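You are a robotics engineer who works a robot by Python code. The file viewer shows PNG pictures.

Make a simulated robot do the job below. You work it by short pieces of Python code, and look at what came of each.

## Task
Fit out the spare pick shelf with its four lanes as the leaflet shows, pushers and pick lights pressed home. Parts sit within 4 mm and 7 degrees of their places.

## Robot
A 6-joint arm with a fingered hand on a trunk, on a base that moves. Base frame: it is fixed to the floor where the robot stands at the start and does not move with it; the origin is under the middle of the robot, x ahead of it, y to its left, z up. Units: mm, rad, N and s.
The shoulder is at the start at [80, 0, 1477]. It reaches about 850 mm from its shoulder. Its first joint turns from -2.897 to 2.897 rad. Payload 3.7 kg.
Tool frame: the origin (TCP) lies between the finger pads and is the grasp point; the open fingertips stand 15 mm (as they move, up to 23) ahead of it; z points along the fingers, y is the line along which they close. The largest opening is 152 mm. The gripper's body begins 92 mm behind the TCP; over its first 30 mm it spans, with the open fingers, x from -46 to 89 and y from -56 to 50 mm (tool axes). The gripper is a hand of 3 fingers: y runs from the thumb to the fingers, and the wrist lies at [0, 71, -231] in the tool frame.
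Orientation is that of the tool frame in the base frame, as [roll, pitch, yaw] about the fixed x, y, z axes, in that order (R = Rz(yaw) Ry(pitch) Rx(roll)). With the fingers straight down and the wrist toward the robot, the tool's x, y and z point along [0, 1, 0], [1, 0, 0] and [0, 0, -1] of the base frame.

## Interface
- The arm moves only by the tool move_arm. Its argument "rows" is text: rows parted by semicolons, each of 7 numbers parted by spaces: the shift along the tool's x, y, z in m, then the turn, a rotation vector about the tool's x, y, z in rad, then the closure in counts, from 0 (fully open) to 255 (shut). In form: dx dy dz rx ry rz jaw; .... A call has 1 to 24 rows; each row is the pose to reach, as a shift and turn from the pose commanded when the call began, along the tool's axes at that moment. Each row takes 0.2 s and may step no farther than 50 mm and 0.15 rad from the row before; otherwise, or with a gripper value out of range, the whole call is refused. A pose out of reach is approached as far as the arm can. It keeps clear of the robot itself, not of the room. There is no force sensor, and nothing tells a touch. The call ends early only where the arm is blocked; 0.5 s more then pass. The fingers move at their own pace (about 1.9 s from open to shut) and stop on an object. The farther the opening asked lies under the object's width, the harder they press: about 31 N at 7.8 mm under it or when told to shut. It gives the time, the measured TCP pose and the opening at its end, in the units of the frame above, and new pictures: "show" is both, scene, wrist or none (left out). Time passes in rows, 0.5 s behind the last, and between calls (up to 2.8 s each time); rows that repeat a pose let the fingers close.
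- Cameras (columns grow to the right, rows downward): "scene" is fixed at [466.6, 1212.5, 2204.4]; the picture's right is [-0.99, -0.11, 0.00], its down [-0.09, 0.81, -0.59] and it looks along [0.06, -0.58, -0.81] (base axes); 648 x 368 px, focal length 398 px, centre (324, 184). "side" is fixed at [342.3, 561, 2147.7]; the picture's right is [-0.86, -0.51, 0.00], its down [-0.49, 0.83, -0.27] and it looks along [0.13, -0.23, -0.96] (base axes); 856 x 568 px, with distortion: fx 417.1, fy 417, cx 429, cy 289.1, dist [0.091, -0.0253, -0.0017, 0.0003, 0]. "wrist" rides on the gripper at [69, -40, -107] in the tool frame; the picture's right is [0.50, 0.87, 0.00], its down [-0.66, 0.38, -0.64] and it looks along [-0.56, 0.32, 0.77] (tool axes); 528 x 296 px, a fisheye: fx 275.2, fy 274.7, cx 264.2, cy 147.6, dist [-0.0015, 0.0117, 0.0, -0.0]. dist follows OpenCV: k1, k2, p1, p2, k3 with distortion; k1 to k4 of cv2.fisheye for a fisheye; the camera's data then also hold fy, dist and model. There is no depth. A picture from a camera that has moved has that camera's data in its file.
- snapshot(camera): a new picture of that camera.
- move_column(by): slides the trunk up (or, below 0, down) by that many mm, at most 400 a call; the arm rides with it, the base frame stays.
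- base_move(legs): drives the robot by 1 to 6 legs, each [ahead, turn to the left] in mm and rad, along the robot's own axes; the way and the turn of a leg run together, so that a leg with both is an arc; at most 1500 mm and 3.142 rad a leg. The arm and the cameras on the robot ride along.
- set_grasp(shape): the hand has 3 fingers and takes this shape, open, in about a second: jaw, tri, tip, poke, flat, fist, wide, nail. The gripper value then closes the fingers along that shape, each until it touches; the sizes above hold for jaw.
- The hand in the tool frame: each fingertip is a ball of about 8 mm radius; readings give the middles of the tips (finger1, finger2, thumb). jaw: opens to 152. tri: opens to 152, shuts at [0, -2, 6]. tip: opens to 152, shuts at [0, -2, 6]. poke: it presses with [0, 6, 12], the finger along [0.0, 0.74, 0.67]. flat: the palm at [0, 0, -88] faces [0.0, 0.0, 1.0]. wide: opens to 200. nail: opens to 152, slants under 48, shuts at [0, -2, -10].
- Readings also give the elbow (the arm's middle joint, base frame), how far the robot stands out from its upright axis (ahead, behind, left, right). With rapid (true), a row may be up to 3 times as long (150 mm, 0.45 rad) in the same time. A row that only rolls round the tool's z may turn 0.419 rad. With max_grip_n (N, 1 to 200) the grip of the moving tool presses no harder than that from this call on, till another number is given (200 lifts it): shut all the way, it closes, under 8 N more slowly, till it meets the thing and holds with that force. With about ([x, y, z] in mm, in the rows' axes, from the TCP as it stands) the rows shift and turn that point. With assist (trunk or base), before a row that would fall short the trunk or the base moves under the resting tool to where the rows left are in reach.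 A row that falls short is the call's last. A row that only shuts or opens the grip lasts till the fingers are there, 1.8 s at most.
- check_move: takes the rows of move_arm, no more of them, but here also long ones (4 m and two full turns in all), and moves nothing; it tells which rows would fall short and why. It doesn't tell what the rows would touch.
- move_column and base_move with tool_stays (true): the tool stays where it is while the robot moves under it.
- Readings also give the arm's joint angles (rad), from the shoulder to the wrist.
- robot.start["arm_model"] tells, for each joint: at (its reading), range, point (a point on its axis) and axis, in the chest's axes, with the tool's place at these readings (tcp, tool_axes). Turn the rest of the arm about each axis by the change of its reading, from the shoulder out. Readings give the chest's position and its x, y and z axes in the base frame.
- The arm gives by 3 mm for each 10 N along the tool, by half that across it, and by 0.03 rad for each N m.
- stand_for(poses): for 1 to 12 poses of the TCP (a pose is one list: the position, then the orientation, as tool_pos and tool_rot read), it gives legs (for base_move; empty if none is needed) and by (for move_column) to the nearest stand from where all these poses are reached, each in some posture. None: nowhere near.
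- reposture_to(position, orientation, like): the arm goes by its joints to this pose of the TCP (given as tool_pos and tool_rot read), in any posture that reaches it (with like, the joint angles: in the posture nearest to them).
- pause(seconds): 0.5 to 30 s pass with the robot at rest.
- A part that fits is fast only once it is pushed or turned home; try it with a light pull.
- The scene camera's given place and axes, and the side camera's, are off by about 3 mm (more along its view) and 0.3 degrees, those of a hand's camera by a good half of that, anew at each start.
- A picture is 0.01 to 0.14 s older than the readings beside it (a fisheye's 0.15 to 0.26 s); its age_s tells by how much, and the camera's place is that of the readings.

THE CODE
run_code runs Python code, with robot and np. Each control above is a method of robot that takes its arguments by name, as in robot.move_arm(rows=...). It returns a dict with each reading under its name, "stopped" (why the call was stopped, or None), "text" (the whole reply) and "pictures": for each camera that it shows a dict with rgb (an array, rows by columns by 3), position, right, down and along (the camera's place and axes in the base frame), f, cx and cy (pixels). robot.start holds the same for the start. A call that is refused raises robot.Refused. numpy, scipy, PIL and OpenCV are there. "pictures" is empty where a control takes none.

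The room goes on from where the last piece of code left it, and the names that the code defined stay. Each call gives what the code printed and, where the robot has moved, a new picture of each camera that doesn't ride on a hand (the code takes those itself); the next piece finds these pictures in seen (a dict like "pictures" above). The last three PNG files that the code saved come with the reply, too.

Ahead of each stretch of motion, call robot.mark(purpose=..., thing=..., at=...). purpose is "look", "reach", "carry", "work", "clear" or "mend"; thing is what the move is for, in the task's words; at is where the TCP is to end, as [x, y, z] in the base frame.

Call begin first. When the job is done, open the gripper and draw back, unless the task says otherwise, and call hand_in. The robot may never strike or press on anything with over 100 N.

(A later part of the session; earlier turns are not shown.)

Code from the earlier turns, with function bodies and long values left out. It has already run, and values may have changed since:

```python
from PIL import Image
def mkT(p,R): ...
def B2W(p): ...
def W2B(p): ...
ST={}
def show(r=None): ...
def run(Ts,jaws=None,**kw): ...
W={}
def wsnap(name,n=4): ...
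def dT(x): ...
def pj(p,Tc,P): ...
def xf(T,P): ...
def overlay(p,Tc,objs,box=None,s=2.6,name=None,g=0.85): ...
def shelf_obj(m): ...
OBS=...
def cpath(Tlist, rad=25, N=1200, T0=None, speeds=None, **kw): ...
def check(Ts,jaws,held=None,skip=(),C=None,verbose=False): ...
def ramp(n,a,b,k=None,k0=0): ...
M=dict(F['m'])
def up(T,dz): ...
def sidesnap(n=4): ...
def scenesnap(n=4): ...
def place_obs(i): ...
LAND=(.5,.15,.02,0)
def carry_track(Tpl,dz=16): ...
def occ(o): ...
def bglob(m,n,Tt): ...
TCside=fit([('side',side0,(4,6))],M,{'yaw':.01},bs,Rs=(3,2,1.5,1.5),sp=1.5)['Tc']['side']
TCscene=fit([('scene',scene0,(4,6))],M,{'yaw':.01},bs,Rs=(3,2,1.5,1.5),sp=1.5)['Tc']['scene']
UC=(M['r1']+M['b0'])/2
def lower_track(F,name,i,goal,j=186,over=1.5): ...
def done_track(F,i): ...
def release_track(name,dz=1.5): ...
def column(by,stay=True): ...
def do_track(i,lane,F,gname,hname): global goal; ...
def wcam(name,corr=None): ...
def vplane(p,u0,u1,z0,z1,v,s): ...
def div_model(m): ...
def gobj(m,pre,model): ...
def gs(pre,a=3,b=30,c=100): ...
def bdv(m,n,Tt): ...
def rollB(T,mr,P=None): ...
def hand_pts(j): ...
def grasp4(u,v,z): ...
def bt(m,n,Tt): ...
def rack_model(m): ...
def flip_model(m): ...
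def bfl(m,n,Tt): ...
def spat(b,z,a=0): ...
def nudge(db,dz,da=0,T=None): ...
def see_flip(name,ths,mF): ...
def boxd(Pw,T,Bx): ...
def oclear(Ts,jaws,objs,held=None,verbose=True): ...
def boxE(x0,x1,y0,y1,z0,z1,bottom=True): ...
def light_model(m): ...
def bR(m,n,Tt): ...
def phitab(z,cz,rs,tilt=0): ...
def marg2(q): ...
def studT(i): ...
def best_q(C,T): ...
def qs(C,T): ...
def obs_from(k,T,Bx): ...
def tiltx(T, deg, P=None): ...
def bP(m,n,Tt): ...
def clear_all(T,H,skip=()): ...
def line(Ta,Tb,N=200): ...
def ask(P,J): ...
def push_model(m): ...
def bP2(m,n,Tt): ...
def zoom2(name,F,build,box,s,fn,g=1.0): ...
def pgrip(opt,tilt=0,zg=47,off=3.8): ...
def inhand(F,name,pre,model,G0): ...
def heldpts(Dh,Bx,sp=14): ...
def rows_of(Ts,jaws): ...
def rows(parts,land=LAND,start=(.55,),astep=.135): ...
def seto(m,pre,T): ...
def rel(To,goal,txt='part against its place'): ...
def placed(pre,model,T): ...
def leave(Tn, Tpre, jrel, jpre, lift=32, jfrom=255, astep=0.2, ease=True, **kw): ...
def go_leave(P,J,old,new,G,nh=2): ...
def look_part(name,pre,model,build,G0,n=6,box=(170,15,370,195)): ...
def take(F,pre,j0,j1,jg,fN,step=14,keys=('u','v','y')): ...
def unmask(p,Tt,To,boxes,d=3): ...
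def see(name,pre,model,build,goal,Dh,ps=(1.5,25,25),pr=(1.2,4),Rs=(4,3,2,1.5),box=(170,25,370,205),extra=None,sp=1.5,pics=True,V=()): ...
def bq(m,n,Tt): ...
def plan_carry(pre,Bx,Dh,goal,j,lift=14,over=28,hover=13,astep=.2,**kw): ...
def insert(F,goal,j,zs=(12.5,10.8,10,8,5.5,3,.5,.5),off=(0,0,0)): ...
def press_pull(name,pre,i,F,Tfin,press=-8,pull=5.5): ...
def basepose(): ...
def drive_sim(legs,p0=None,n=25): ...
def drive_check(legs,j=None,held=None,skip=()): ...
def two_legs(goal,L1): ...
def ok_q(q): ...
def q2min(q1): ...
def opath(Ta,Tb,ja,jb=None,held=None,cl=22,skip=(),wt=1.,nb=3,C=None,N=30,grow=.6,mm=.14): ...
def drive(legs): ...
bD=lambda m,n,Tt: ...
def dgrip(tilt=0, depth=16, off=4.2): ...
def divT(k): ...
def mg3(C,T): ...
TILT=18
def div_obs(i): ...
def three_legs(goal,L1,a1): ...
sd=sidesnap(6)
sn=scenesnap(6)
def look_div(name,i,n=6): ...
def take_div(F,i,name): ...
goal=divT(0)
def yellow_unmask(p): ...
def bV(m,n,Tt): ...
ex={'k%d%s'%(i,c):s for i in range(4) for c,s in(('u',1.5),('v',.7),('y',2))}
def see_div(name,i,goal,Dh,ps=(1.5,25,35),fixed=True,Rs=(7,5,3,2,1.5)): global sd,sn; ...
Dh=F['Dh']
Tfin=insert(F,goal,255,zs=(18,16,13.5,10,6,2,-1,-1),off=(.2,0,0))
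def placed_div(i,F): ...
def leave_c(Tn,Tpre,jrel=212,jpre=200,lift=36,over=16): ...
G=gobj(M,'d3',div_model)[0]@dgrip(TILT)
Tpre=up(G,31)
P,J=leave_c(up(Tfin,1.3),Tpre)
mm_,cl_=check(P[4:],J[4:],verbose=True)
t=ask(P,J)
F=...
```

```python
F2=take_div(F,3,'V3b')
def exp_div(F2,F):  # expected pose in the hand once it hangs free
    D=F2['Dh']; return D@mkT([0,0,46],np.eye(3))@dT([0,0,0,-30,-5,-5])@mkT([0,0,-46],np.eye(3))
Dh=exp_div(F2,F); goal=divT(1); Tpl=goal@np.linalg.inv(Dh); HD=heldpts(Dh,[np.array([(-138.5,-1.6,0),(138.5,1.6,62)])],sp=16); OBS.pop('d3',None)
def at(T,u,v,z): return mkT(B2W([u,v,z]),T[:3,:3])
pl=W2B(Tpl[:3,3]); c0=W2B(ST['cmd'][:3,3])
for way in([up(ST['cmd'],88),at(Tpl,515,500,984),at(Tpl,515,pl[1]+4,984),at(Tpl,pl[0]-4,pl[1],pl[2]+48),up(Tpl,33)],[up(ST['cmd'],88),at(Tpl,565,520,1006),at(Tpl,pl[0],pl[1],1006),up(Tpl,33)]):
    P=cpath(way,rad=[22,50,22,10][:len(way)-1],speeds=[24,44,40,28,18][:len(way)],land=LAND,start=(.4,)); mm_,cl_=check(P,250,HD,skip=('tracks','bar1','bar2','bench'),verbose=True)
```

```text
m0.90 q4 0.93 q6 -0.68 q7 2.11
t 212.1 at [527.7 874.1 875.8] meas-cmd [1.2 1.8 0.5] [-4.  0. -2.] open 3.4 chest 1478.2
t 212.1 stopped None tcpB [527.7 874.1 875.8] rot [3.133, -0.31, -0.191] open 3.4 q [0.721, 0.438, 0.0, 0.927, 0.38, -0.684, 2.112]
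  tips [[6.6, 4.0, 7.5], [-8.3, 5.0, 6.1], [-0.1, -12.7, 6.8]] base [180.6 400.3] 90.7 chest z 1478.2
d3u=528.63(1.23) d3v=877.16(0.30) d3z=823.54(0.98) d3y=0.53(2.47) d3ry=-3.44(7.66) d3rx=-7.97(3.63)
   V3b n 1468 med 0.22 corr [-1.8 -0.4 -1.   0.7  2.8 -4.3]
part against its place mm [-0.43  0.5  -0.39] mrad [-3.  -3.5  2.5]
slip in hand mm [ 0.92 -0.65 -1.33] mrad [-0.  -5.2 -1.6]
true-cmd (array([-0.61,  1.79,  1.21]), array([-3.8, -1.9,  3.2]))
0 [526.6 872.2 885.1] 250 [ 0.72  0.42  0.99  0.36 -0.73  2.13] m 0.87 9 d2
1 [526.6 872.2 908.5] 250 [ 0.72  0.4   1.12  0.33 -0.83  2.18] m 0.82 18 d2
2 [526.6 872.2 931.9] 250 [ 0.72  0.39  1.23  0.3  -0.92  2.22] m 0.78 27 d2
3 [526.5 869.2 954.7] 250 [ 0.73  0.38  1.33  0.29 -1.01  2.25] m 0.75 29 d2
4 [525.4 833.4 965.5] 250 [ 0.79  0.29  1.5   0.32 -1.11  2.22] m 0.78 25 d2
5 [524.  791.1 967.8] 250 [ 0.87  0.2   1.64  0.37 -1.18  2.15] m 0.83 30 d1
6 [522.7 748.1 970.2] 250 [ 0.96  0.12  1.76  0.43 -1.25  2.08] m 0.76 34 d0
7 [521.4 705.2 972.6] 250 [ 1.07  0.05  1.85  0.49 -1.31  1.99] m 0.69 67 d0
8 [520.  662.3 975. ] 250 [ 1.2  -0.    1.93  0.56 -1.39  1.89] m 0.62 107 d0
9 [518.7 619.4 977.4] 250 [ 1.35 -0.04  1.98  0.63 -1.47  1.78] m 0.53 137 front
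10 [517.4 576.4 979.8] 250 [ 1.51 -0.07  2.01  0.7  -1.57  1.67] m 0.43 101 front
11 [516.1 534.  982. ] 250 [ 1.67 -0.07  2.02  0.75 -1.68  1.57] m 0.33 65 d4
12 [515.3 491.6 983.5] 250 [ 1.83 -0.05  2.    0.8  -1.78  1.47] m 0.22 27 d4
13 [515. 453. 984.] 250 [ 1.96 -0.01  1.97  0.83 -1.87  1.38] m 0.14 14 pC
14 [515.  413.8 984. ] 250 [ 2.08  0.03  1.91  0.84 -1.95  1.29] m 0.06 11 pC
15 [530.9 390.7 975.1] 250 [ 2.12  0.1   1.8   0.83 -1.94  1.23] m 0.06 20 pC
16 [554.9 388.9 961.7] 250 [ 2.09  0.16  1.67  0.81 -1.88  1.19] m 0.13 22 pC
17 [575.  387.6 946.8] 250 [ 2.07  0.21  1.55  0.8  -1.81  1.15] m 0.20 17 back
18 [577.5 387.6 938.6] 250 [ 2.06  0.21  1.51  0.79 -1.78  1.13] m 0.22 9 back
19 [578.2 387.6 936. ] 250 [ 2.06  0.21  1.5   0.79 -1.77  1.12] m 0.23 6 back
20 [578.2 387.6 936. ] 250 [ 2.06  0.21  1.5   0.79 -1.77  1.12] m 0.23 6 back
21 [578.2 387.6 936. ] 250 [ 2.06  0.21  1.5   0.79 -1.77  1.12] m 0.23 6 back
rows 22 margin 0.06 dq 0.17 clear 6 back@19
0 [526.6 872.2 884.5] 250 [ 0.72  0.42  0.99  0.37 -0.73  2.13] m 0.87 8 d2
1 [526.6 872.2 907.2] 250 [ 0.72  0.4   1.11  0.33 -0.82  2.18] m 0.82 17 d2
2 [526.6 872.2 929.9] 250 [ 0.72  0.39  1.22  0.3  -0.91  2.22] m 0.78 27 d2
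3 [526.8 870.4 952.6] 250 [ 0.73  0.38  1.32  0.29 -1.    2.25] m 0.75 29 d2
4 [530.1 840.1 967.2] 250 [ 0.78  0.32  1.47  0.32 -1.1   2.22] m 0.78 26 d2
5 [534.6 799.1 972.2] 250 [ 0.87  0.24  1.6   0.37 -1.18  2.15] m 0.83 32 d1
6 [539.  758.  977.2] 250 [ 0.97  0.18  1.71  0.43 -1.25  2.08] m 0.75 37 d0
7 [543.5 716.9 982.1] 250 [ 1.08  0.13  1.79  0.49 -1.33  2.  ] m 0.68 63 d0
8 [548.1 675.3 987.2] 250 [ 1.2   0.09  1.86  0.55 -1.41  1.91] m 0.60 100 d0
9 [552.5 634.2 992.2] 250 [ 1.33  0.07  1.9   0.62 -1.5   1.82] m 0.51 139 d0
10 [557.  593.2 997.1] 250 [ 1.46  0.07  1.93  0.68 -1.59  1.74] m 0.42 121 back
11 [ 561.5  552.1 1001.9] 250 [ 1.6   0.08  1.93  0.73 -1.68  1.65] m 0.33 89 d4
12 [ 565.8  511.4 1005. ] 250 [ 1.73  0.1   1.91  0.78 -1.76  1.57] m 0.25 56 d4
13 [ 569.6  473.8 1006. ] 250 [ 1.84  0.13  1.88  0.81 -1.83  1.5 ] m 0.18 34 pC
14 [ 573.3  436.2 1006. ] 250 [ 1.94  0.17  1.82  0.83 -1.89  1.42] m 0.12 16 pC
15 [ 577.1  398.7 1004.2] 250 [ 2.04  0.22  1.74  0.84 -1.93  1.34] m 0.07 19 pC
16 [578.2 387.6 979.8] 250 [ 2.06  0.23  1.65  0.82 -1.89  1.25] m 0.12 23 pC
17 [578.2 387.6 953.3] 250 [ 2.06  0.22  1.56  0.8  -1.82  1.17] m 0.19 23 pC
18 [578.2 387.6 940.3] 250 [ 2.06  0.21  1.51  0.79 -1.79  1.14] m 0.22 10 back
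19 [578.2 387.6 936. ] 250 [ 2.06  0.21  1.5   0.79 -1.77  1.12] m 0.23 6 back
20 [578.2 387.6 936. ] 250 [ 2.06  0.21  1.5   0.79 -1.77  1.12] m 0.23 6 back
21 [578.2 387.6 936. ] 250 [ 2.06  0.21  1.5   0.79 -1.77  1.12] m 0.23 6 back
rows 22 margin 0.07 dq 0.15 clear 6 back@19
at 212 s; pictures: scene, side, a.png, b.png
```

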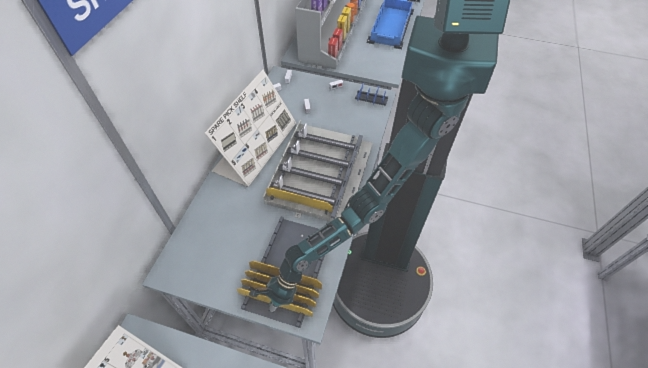

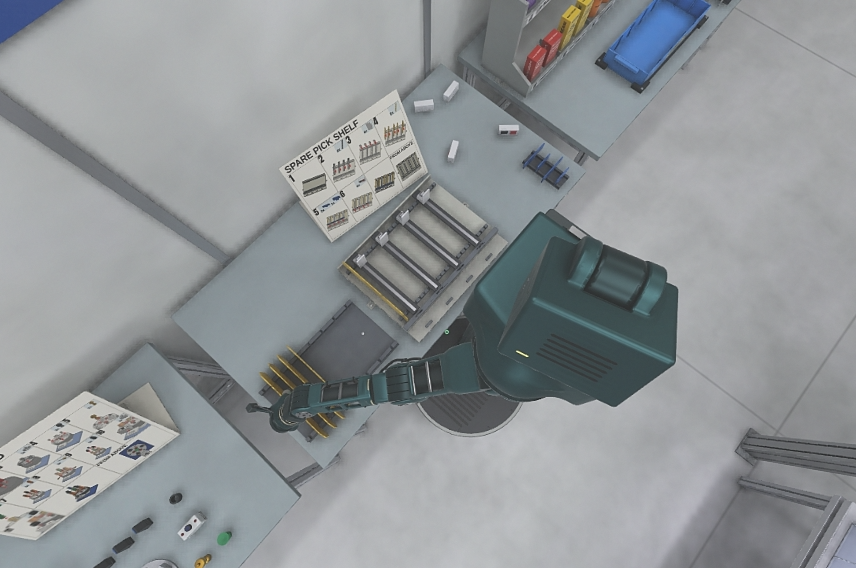

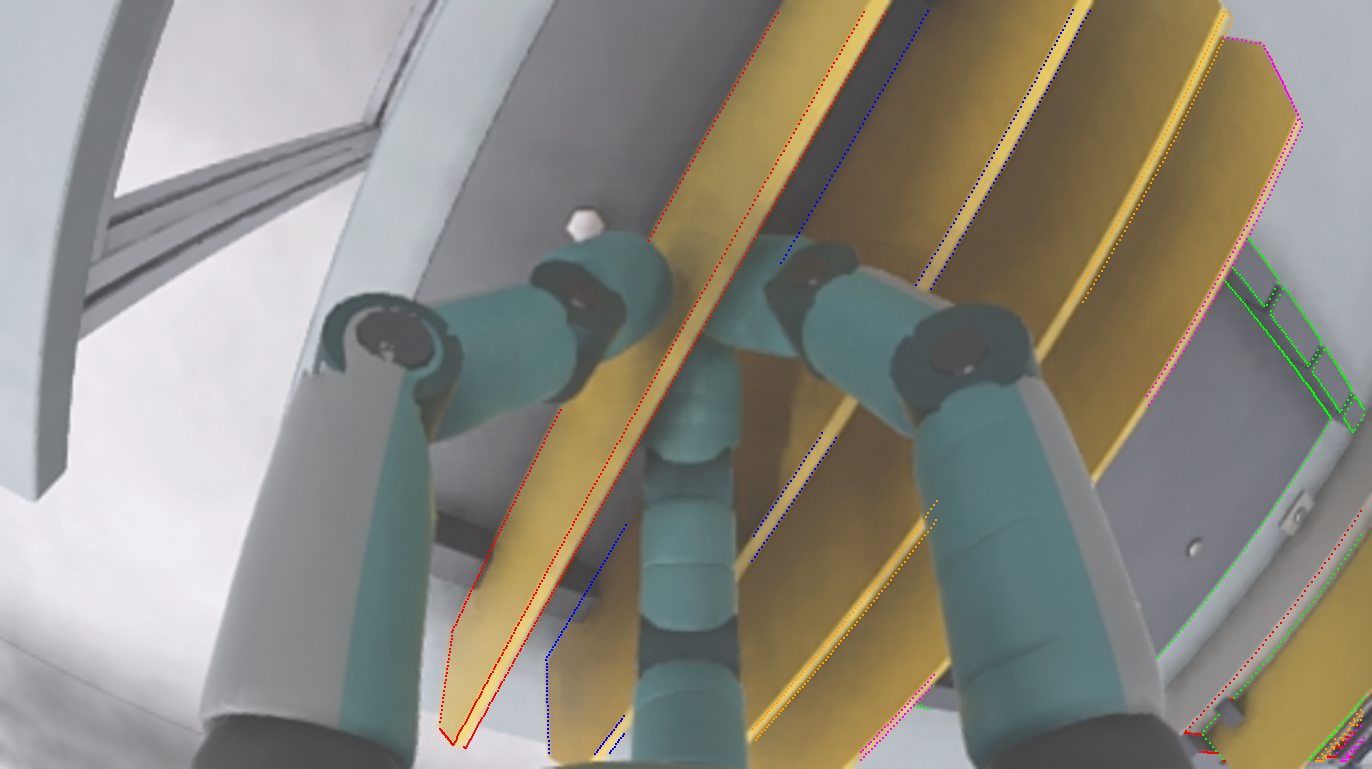

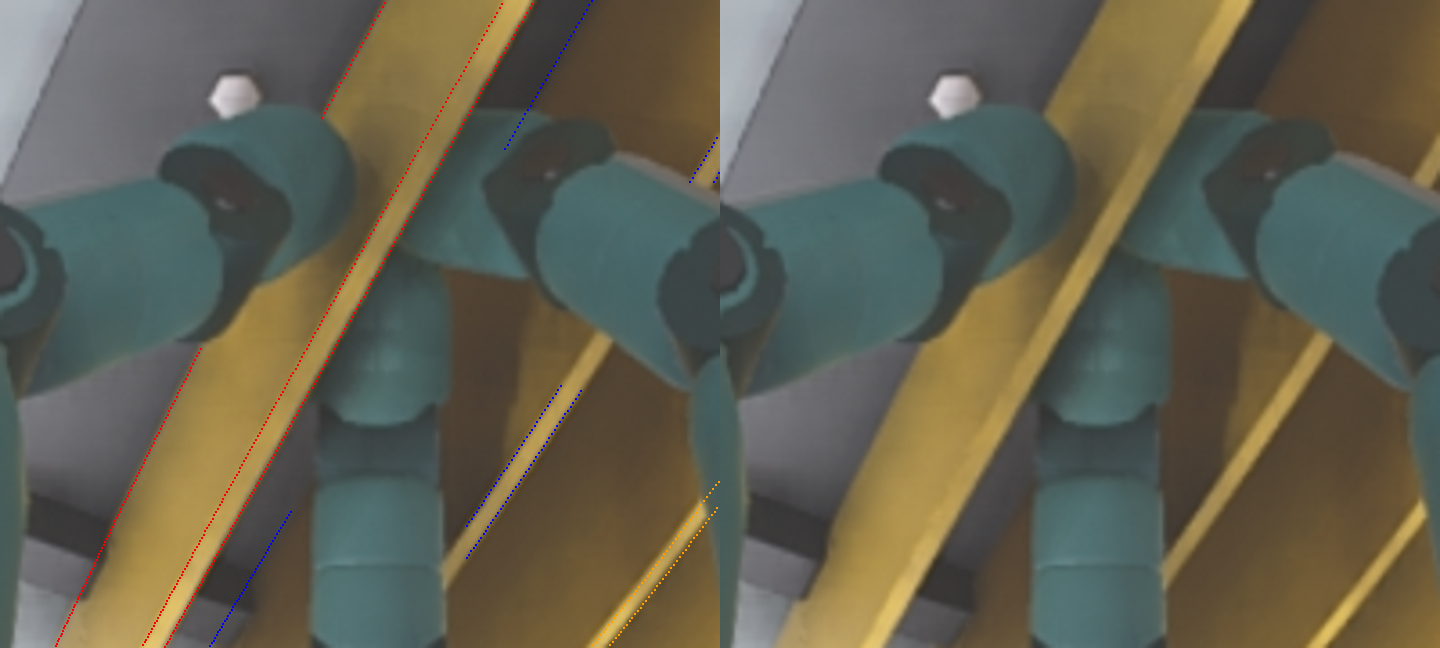

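```python
t=ask(P,255)
if 'every row' in t:
    robot.mark(purpose='carry',thing='divider',at=Tpl[:3,3].round().tolist())
    run(P,255); show(); F=see_div('V3c',3,goal,Dh)
```

```text
every row is in reach
fingertips at the last pose, as now bent (base frame): [[650.0, 267.0, 933.0], [634.0, 269.0, 929.0], [646.0, 285.0, 931.0]]
t 216.6 at [577.3 388.8 937. ] meas-cmd [-0.9  1.2  1. ] [-2. -1. -3.] open 4.3 chest 1478.2
t 216.6 stopped None tcpB [577.3 388.8 937. ] rot [-3.112, -0.305, -0.198] open 4.3 q [2.058, 0.208, 0.0, 1.513, 0.789, -1.775, 1.134]
  tips [[5.2, 3.4, 6.0], [-5.6, 3.3, 3.6], [0.2, -11.4, 6.3]] base [180.7 400.3] 90.7 chest z 1478.2
d3u=579.12(0.64) d3v=392.86(0.25) d3z=885.95(0.74) d3y=2.67(2.28) d3ry=3.24(9.00) d3rx=-9.32(3.50)
   V3c n 3314 med 0.23 corr [-0.2 -0.  -0.2  1.6 -1.4 -1.3]
   side n 1294 med 0.19 corr [-0.   0.2 -0.  -0.2 -0.  -0.1]
   scene n 1186 med 0.31 corr [ 0.   0.1 -0.  -0.2  0.  -0.1]
part against its place mm [-1.49  1.53 35.84] mrad [-9.3  3.2  4.9]
slip in hand mm [-1.09 -0.55  0.98] mrad [-9.1  3.6  6.5]
true-cmd (array([-0.42,  2.09,  1.86]), array([-0.2, -0.4, -1.6]))
bottom at the front and back comb [-117.5    1.    36.2] [112.5   2.1  35.5]
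at 217 s; pictures: scene, side, a.png, b.png
```

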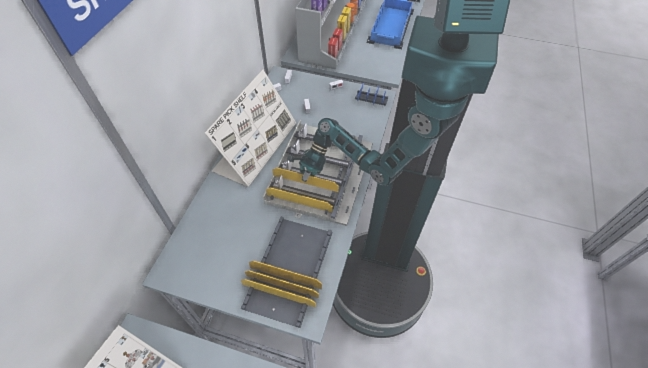

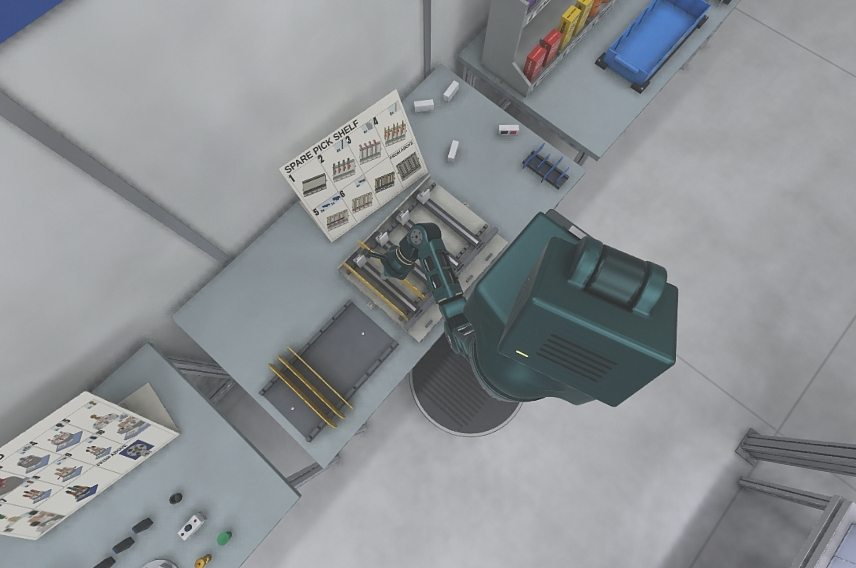

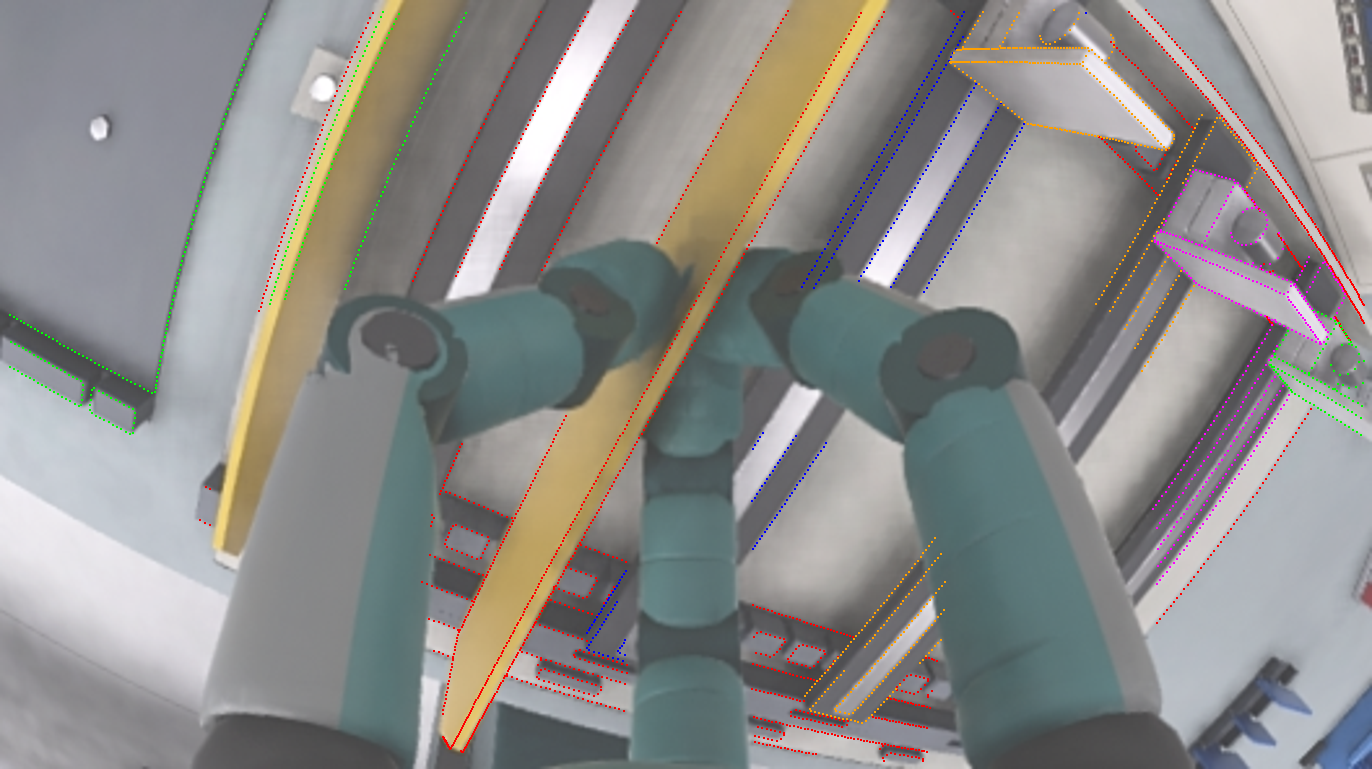

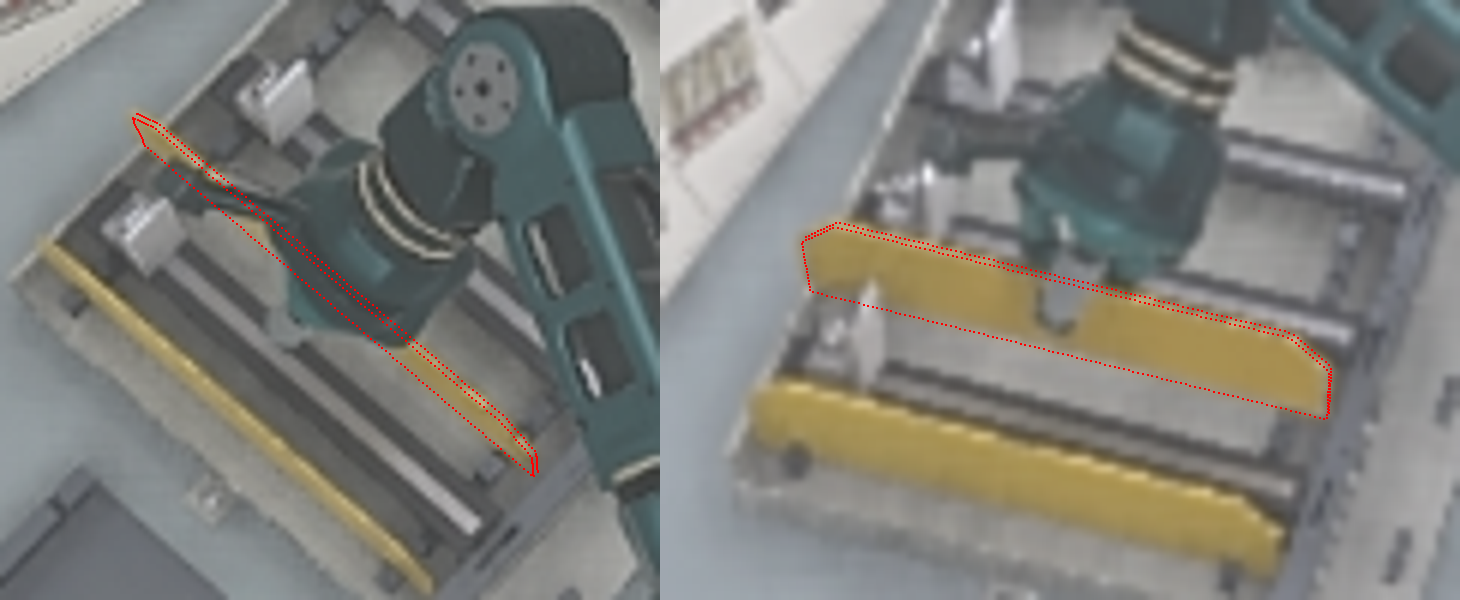

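```python
F=see('V3c','d3',div_model,bV,goal,F['Dh'],ps=(1.5,25,35),pr=(1.5,4),sp=2,Rs=(7,5,3,2,1.5),V=[('side',sd,(.3,.3)),('scene',sn,(.3,.3))],extra={'d4rx':60,'d4v':1,'d4y':3,'d4u':1.5,'d4z':1},pics=False)
overlay(W['V3c'],F['Tc']['V3c'],bV(F['m'],0,0),name='a.png',g=.85);
E=np.linalg.inv(divT(0))@gobj(F['m'],'d4',div_model)[0]; print('first divider: bottom',xf(E,[0,0,0]).round(1),'middle',xf(E,[0,0,31]).round(1),'top',xf(E,[0,0,62]).round(1))
```

```text
d3u=578.95(0.64) d3v=392.91(0.26) d3z=886.14(0.74) d3y=3.43(2.27) d3ry=-0.14(8.98) d3rx=-9.48(3.49) d4rx=-5.85(8.90) d4v=471.05(0.51) d4y=-2.16(2.18) d4u=581.06(0.82) d4z=851.32(0.59)
   V3c n 3320 med 0.22 corr [-0.3 -0.  -0.3  1.8 -0.7 -1.5]
   side n 1293 med 0.19 corr [-0.   0.2 -0.  -0.2 -0.  -0.1]
   scene n 1186 med 0.30 corr [ 0.   0.1 -0.  -0.2  0.  -0.1]
part against its place mm [-1.67  1.59 36.04] mrad [-9.5 -0.2  5.6]
slip in hand mm [-0.13  0.02  0.14] mrad [-0.3 -2.7  0.6]
true-cmd (array([-0.5 ,  2.12,  1.92]), array([-0.1, -1.1, -1.5]))
first divider: bottom [ 0.3 -0.3  1.2] middle [ 0.3 -0.1 32.2] top [ 0.3  0.1 63.2]
at 217 s; pictures: a.png
```

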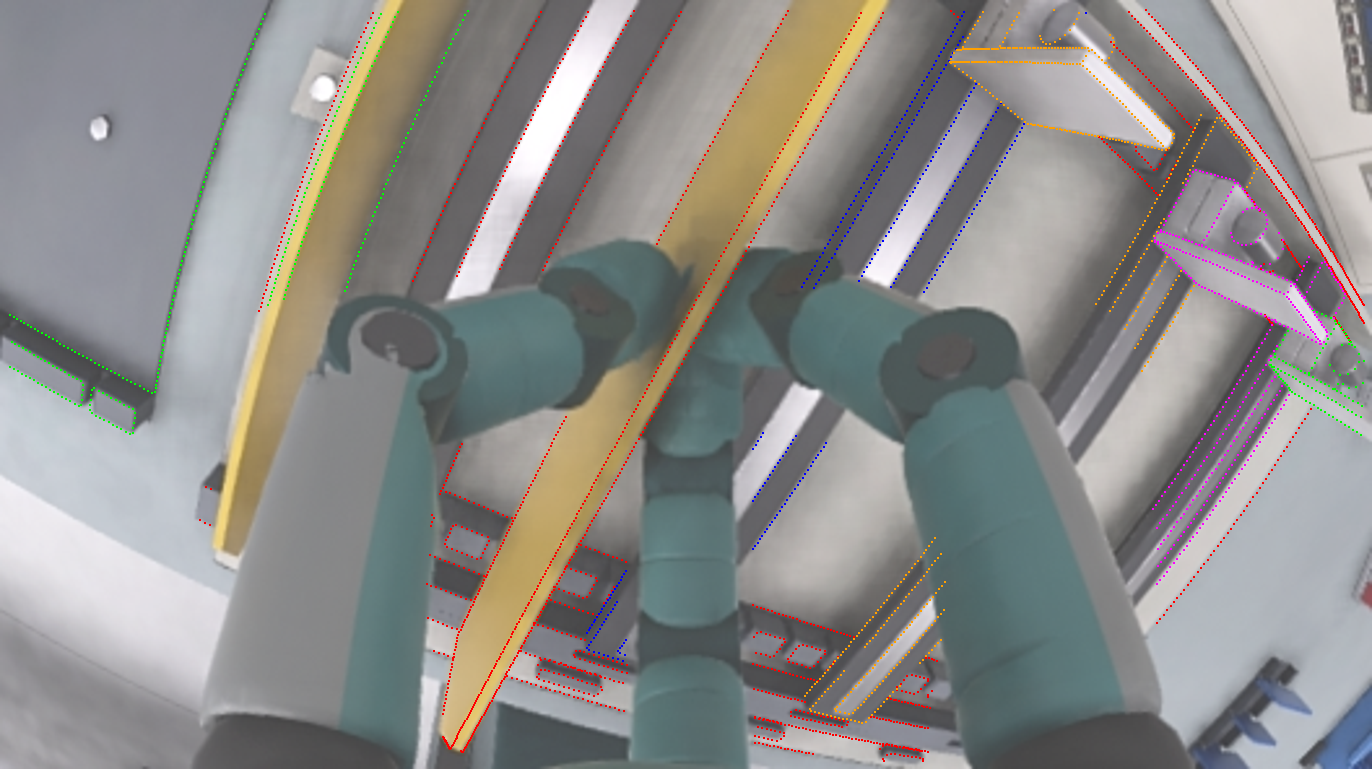

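```python
ZS=(31,27.5,24,20.5,17.5,14.5,10.5,6,2,-.3,-.3)
Dh=F['Dh']; Tfin=insert(F,goal,255,zs=ZS,off=(0,0,0)); show(); F=see_div('V3e',3,goal,Dh,ps=(1.5,25,15),Rs=(4,3,2,1.5))
```

```text
t 219.1 at [581.8 387.3 911.8] meas-cmd [ 1.9  1.8 12.2] [  2. -16.   5.] open 5.3 chest 1479.1
t 219.1 stopped None tcpB [581.8 387.3 911.8] rot [-3.098, -0.32, -0.2] open 5.3 q [2.068, 0.227, 0.0, 1.375, 0.791, -1.698, 1.04]
  tips [[5.2, 3.1, 4.1], [-5.6, 3.3, 3.6], [-0.3, -9.9, 4.9]] base [180.7 400.3] 90.7 chest z 1479.1
d3u=584.00(0.80) d3v=389.59(0.45) d3z=861.09(0.87) d3y=-4.25(3.05) d3ry=-44.64(10.57) d3rx=-2.49(5.53)
   V3e n 3267 med 0.29 corr [ 0.1  0.6 -0.1 -0.3 -0.5 -1.7]
   side n 1326 med 0.19 corr [ 0.   0.1 -0.  -0.2  0.  -0.1]
   scene n 1202 med 0.30 corr [ 0.   0.1 -0.  -0.1  0.  -0.1]
part against its place mm [ 3.39 -1.73 10.98] mrad [ -2.5 -44.6  -2.1]
slip in hand mm [ 1.14 -0.88  0.78] mrad [ -2.9 -31.3 -10. ]
true-cmd (array([ 1.09,  1.24, 12.38]), array([  0.1, -14.4,   6.4]))
bottom at the front and back comb [-112.5   -1.5    5.8] [117.3  -2.   16.1]
at 219 s; pictures: scene, side, a.png, b.png
```

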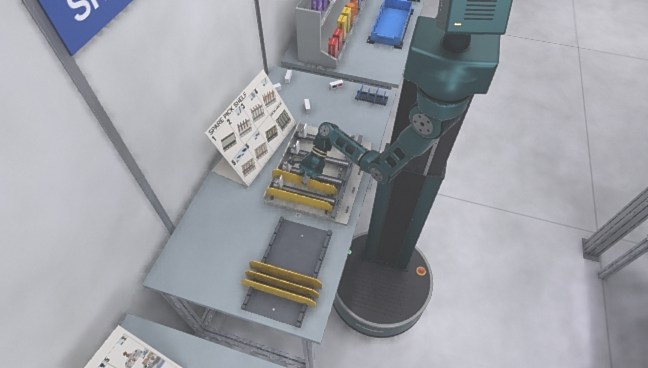

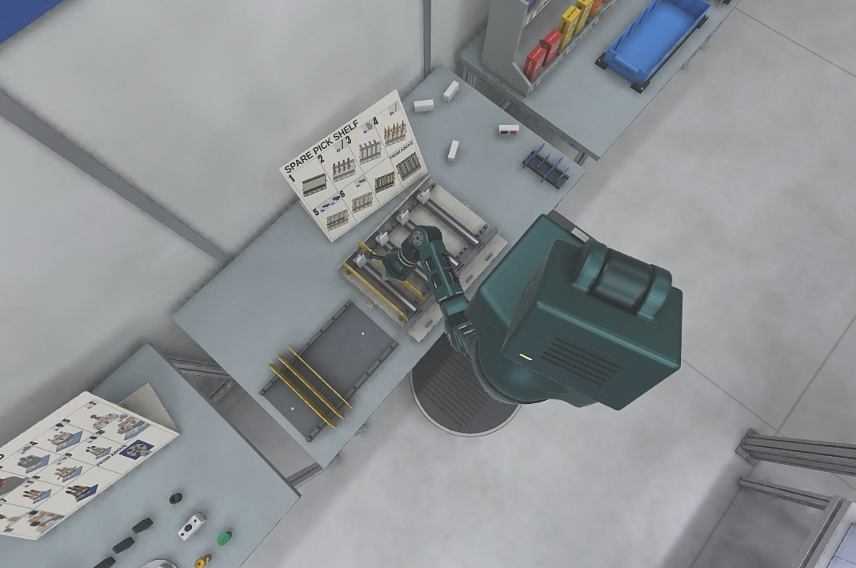

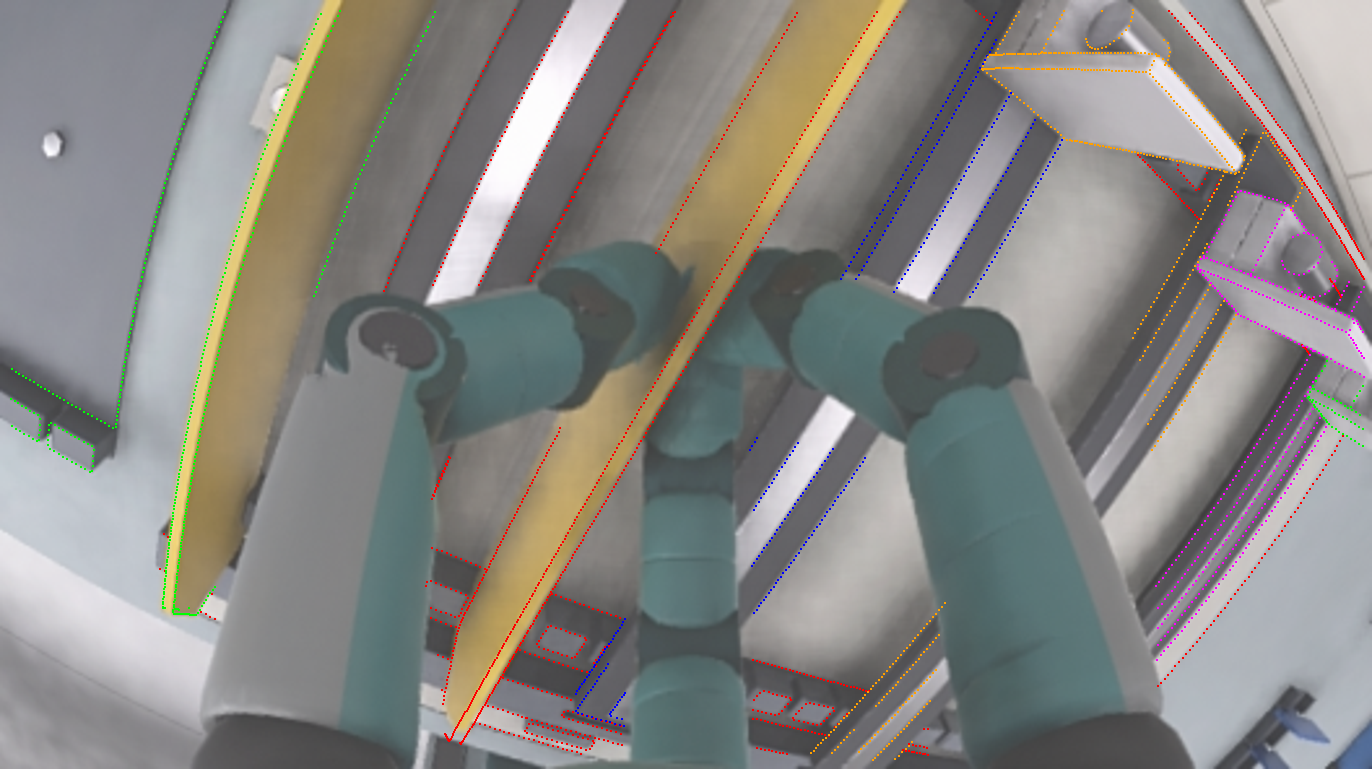

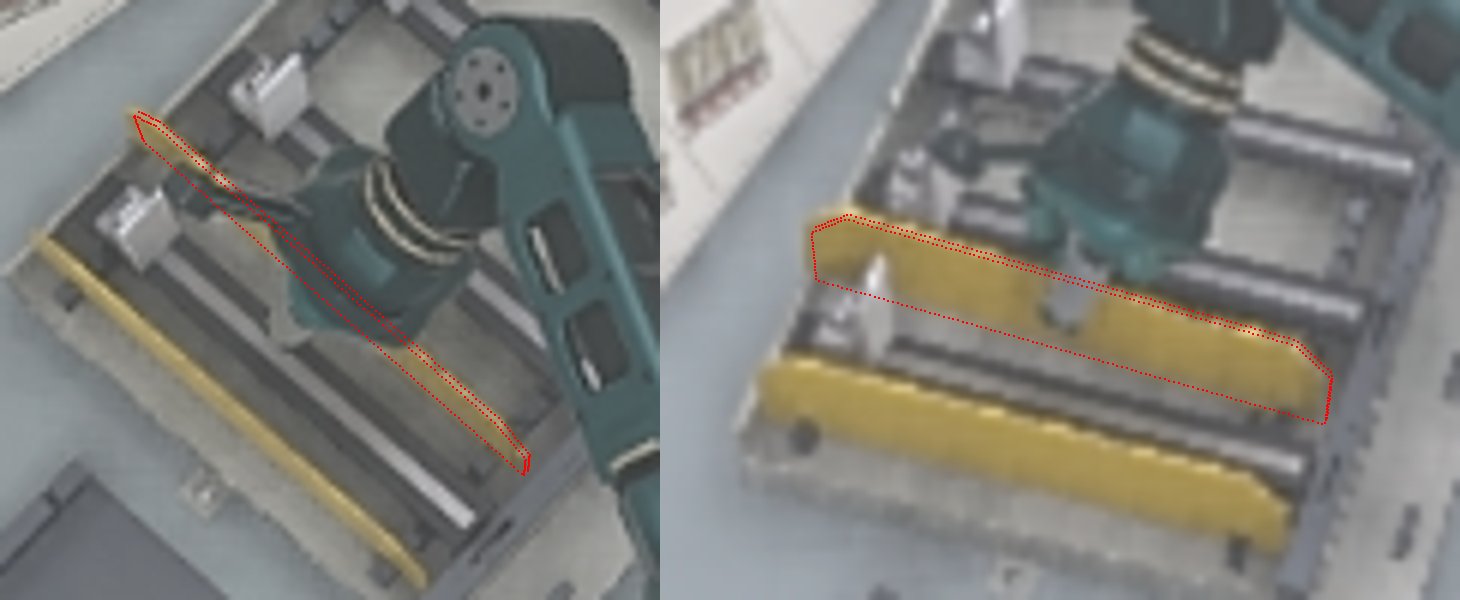

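```python
D1=F['Dh']@mkT([0,0,46],np.eye(3))@dT([0,0,0,0,-40,0])@mkT([0,0,-46],np.eye(3))
F=see('V3e','d3',div_model,bV,goal,D1,ps=(2.5,60,25),pr=(1.5,4),sp=2,Rs=(4,3,2,1.5),V=[('side',sd,(.3,.3)),('scene',sn,(.3,.3))],pics=False)
overlay(W['V3e'],F['Tc']['V3e'],bV(F['m'],0,0),name='a.png',g=.85)
E=F['rel']; print('front end',xf(E,[-138.5,0,0]).round(1),'back end',xf(E,[138.5,0,0]).round(1),'wall at',M['b0']-UC,'rail at',M['r1']-UC)
q=dict(sn); q['mask']=None; overlay(q,F['Tc']['scene'],[gobj(F['m'],'d3',div_model),shelf_obj(M)],box=(255,150,355,215),s=12,name='b.png');
```

```text
d3u=586.88(0.72) d3v=391.52(0.32) d3z=861.96(0.98) d3y=5.23(2.62) d3ry=-78.51(9.87) d3rx=24.89(4.57)
   V3e n 3315 med 0.28 corr [ 0.1  0.6 -0.1 -0.4 -0.5 -1.7]
   side n 1330 med 0.20 corr [-0.   0.2 -0.  -0.2 -0.  -0.1]
   scene n 1201 med 0.30 corr [ 0.   0.1 -0.  -0.1  0.  -0.1]
part against its place mm [ 6.27  0.21 11.86] mrad [ 25.2 -78.4   8.4]
slip in hand mm [1.11 1.95 0.68] mrad [28.2  6.2  9.2]
true-cmd (array([ 1.09,  1.24, 12.38]), array([  0. , -14.4,   6.5]))
front end [-131.8   -0.8    1. ] back end [144.3   1.2  22.7] wall at 140.51537793241454 rail at -140.51537793241454
at 219 s; pictures: a.png, b.png
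```

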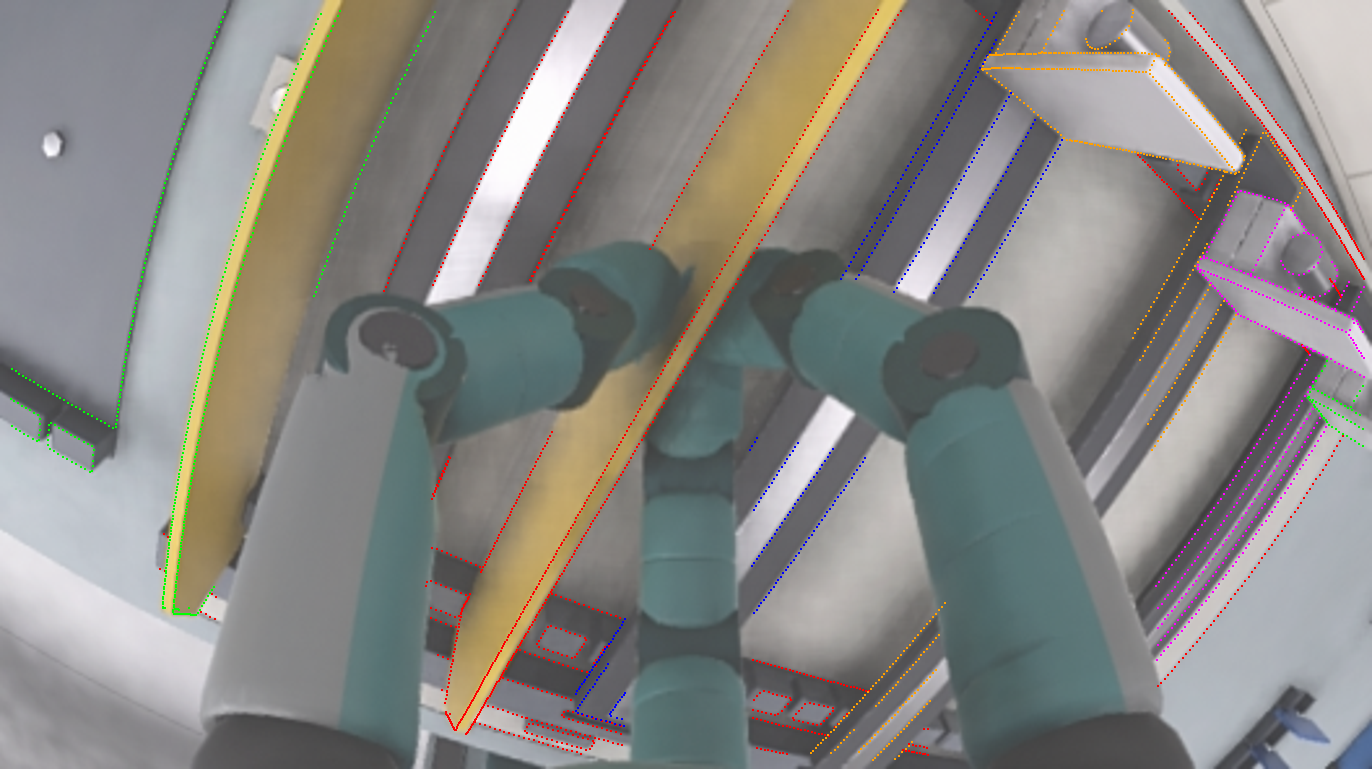

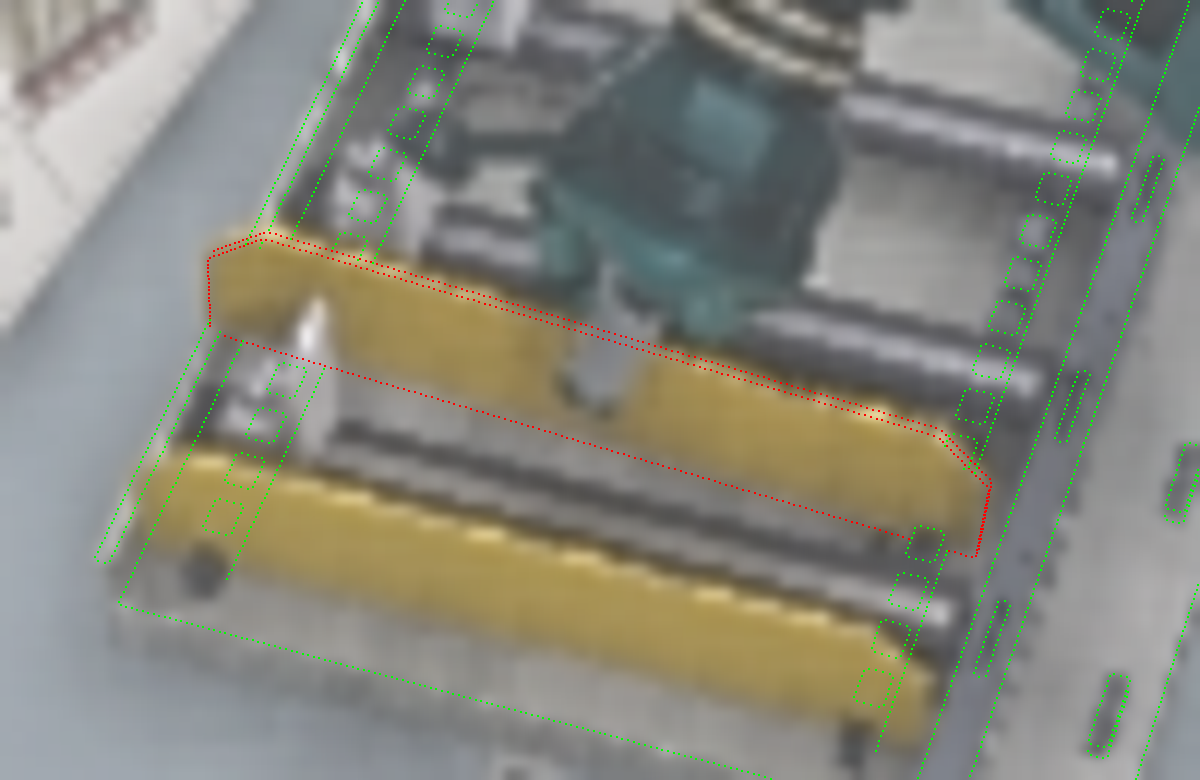

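```python
Dh=F['Dh']
def cmd_for(To,Dh,offp=(0,0,0)):
    T=To@np.linalg.inv(Dh); T[:3,3]-=B2W(list(offp)); return T
def div_pose(goal,xfront,zfront,pitch,roll=0,y=0,yaw=0): return goal@mkT([xfront,y,zfront],np.eye(3))@dT([0,0,0,0,pitch,0])@mkT([138.5,0,0],np.eye(3))@dT([0,0,0,roll,0,yaw])
offp=(.5,1.6,1.9)
way=[div_pose(goal,-131.8,2,-82,20,.2,6),div_pose(goal,-135,3,-84,12,0,3),div_pose(goal,-138.3,3,-82,5,0,0),div_pose(goal,-138.5,2.5,-72,0),div_pose(goal,-138.5,2.5,-60,0),div_pose(goal,-138.5,2.5,-60,0)]
P=[cmd_for(T,Dh,offp) for T in way]; P=[up(ST['cmd'],7)]+P; print([W2B(T[:3,3]).round(1) for T in [ST['cmd']]+P]); check(P,250,skip=('d3',))
robot.mark(purpose='mend',thing='divider',at=cmd_for(goal,Dh,offp)[:3,3].round().tolist())
run(P,255); F=see_div('V3f',3,goal,Dh,ps=(1.5,25,25),Rs=(4,3,2,1.5)); E=F['rel']; print('front end',xf(E,[-138.5,0,0]).round(1),'back end',xf(E,[138.5,0,0]).round(1))
```

```text
[array([579.8, 385.5, 899.6]), array([579.8, 385.5, 906.6]), array([580.2, 385.4, 911.6]), array([576.8, 385.6, 912.9]), array([573.6, 386. , 912.6]), array([574.1, 386.2, 910.8]), array([574.8, 386.2, 909.2]), array([574.8, 386.2, 909.2])]
rows 7 margin 0.31 dq 0.03 clear 24 trk3@0
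t 220.7 at [575.7 388.8 910. ] meas-cmd [0.9 2.5 0.8] [-7.  1. -1.] open 4.6 chest 1477.5
d3u=580.07(0.53) d3v=390.79(0.31) d3z=861.43(0.78) d3y=2.15(2.39) d3ry=-39.23(8.46) d3rx=-26.07(4.11)
   V3f n 3303 med 0.29 corr [ 0.6  0.6 -1.6  2.6  3.7 -0.7]
   side n 1302 med 0.19 corr [-0.   0.2  0.  -0.2 -0.  -0.1]
   scene n 1204 med 0.30 corr [ 0.   0.1 -0.  -0.1 -0.  -0.1]
part against its place mm [-0.54 -0.53 11.33] mrad [-26.  -39.3   3.8]
slip in hand mm [-0.82 -0.4   0.12] mrad [-20.6  22.7   2.5]
true-cmd (array([0.94, 1.73, 2.36]), array([-5.3, -1.9,  1.8]))
bottom at the front and back comb [-116.4   -1.     6.8] [113.4  -0.   15.8]
front end [-138.9   -1.1    5.9] back end [1.379e+02 1.000e-01 1.680e+01]
at 221 s; pictures: scene, side, a.png, b.png
```

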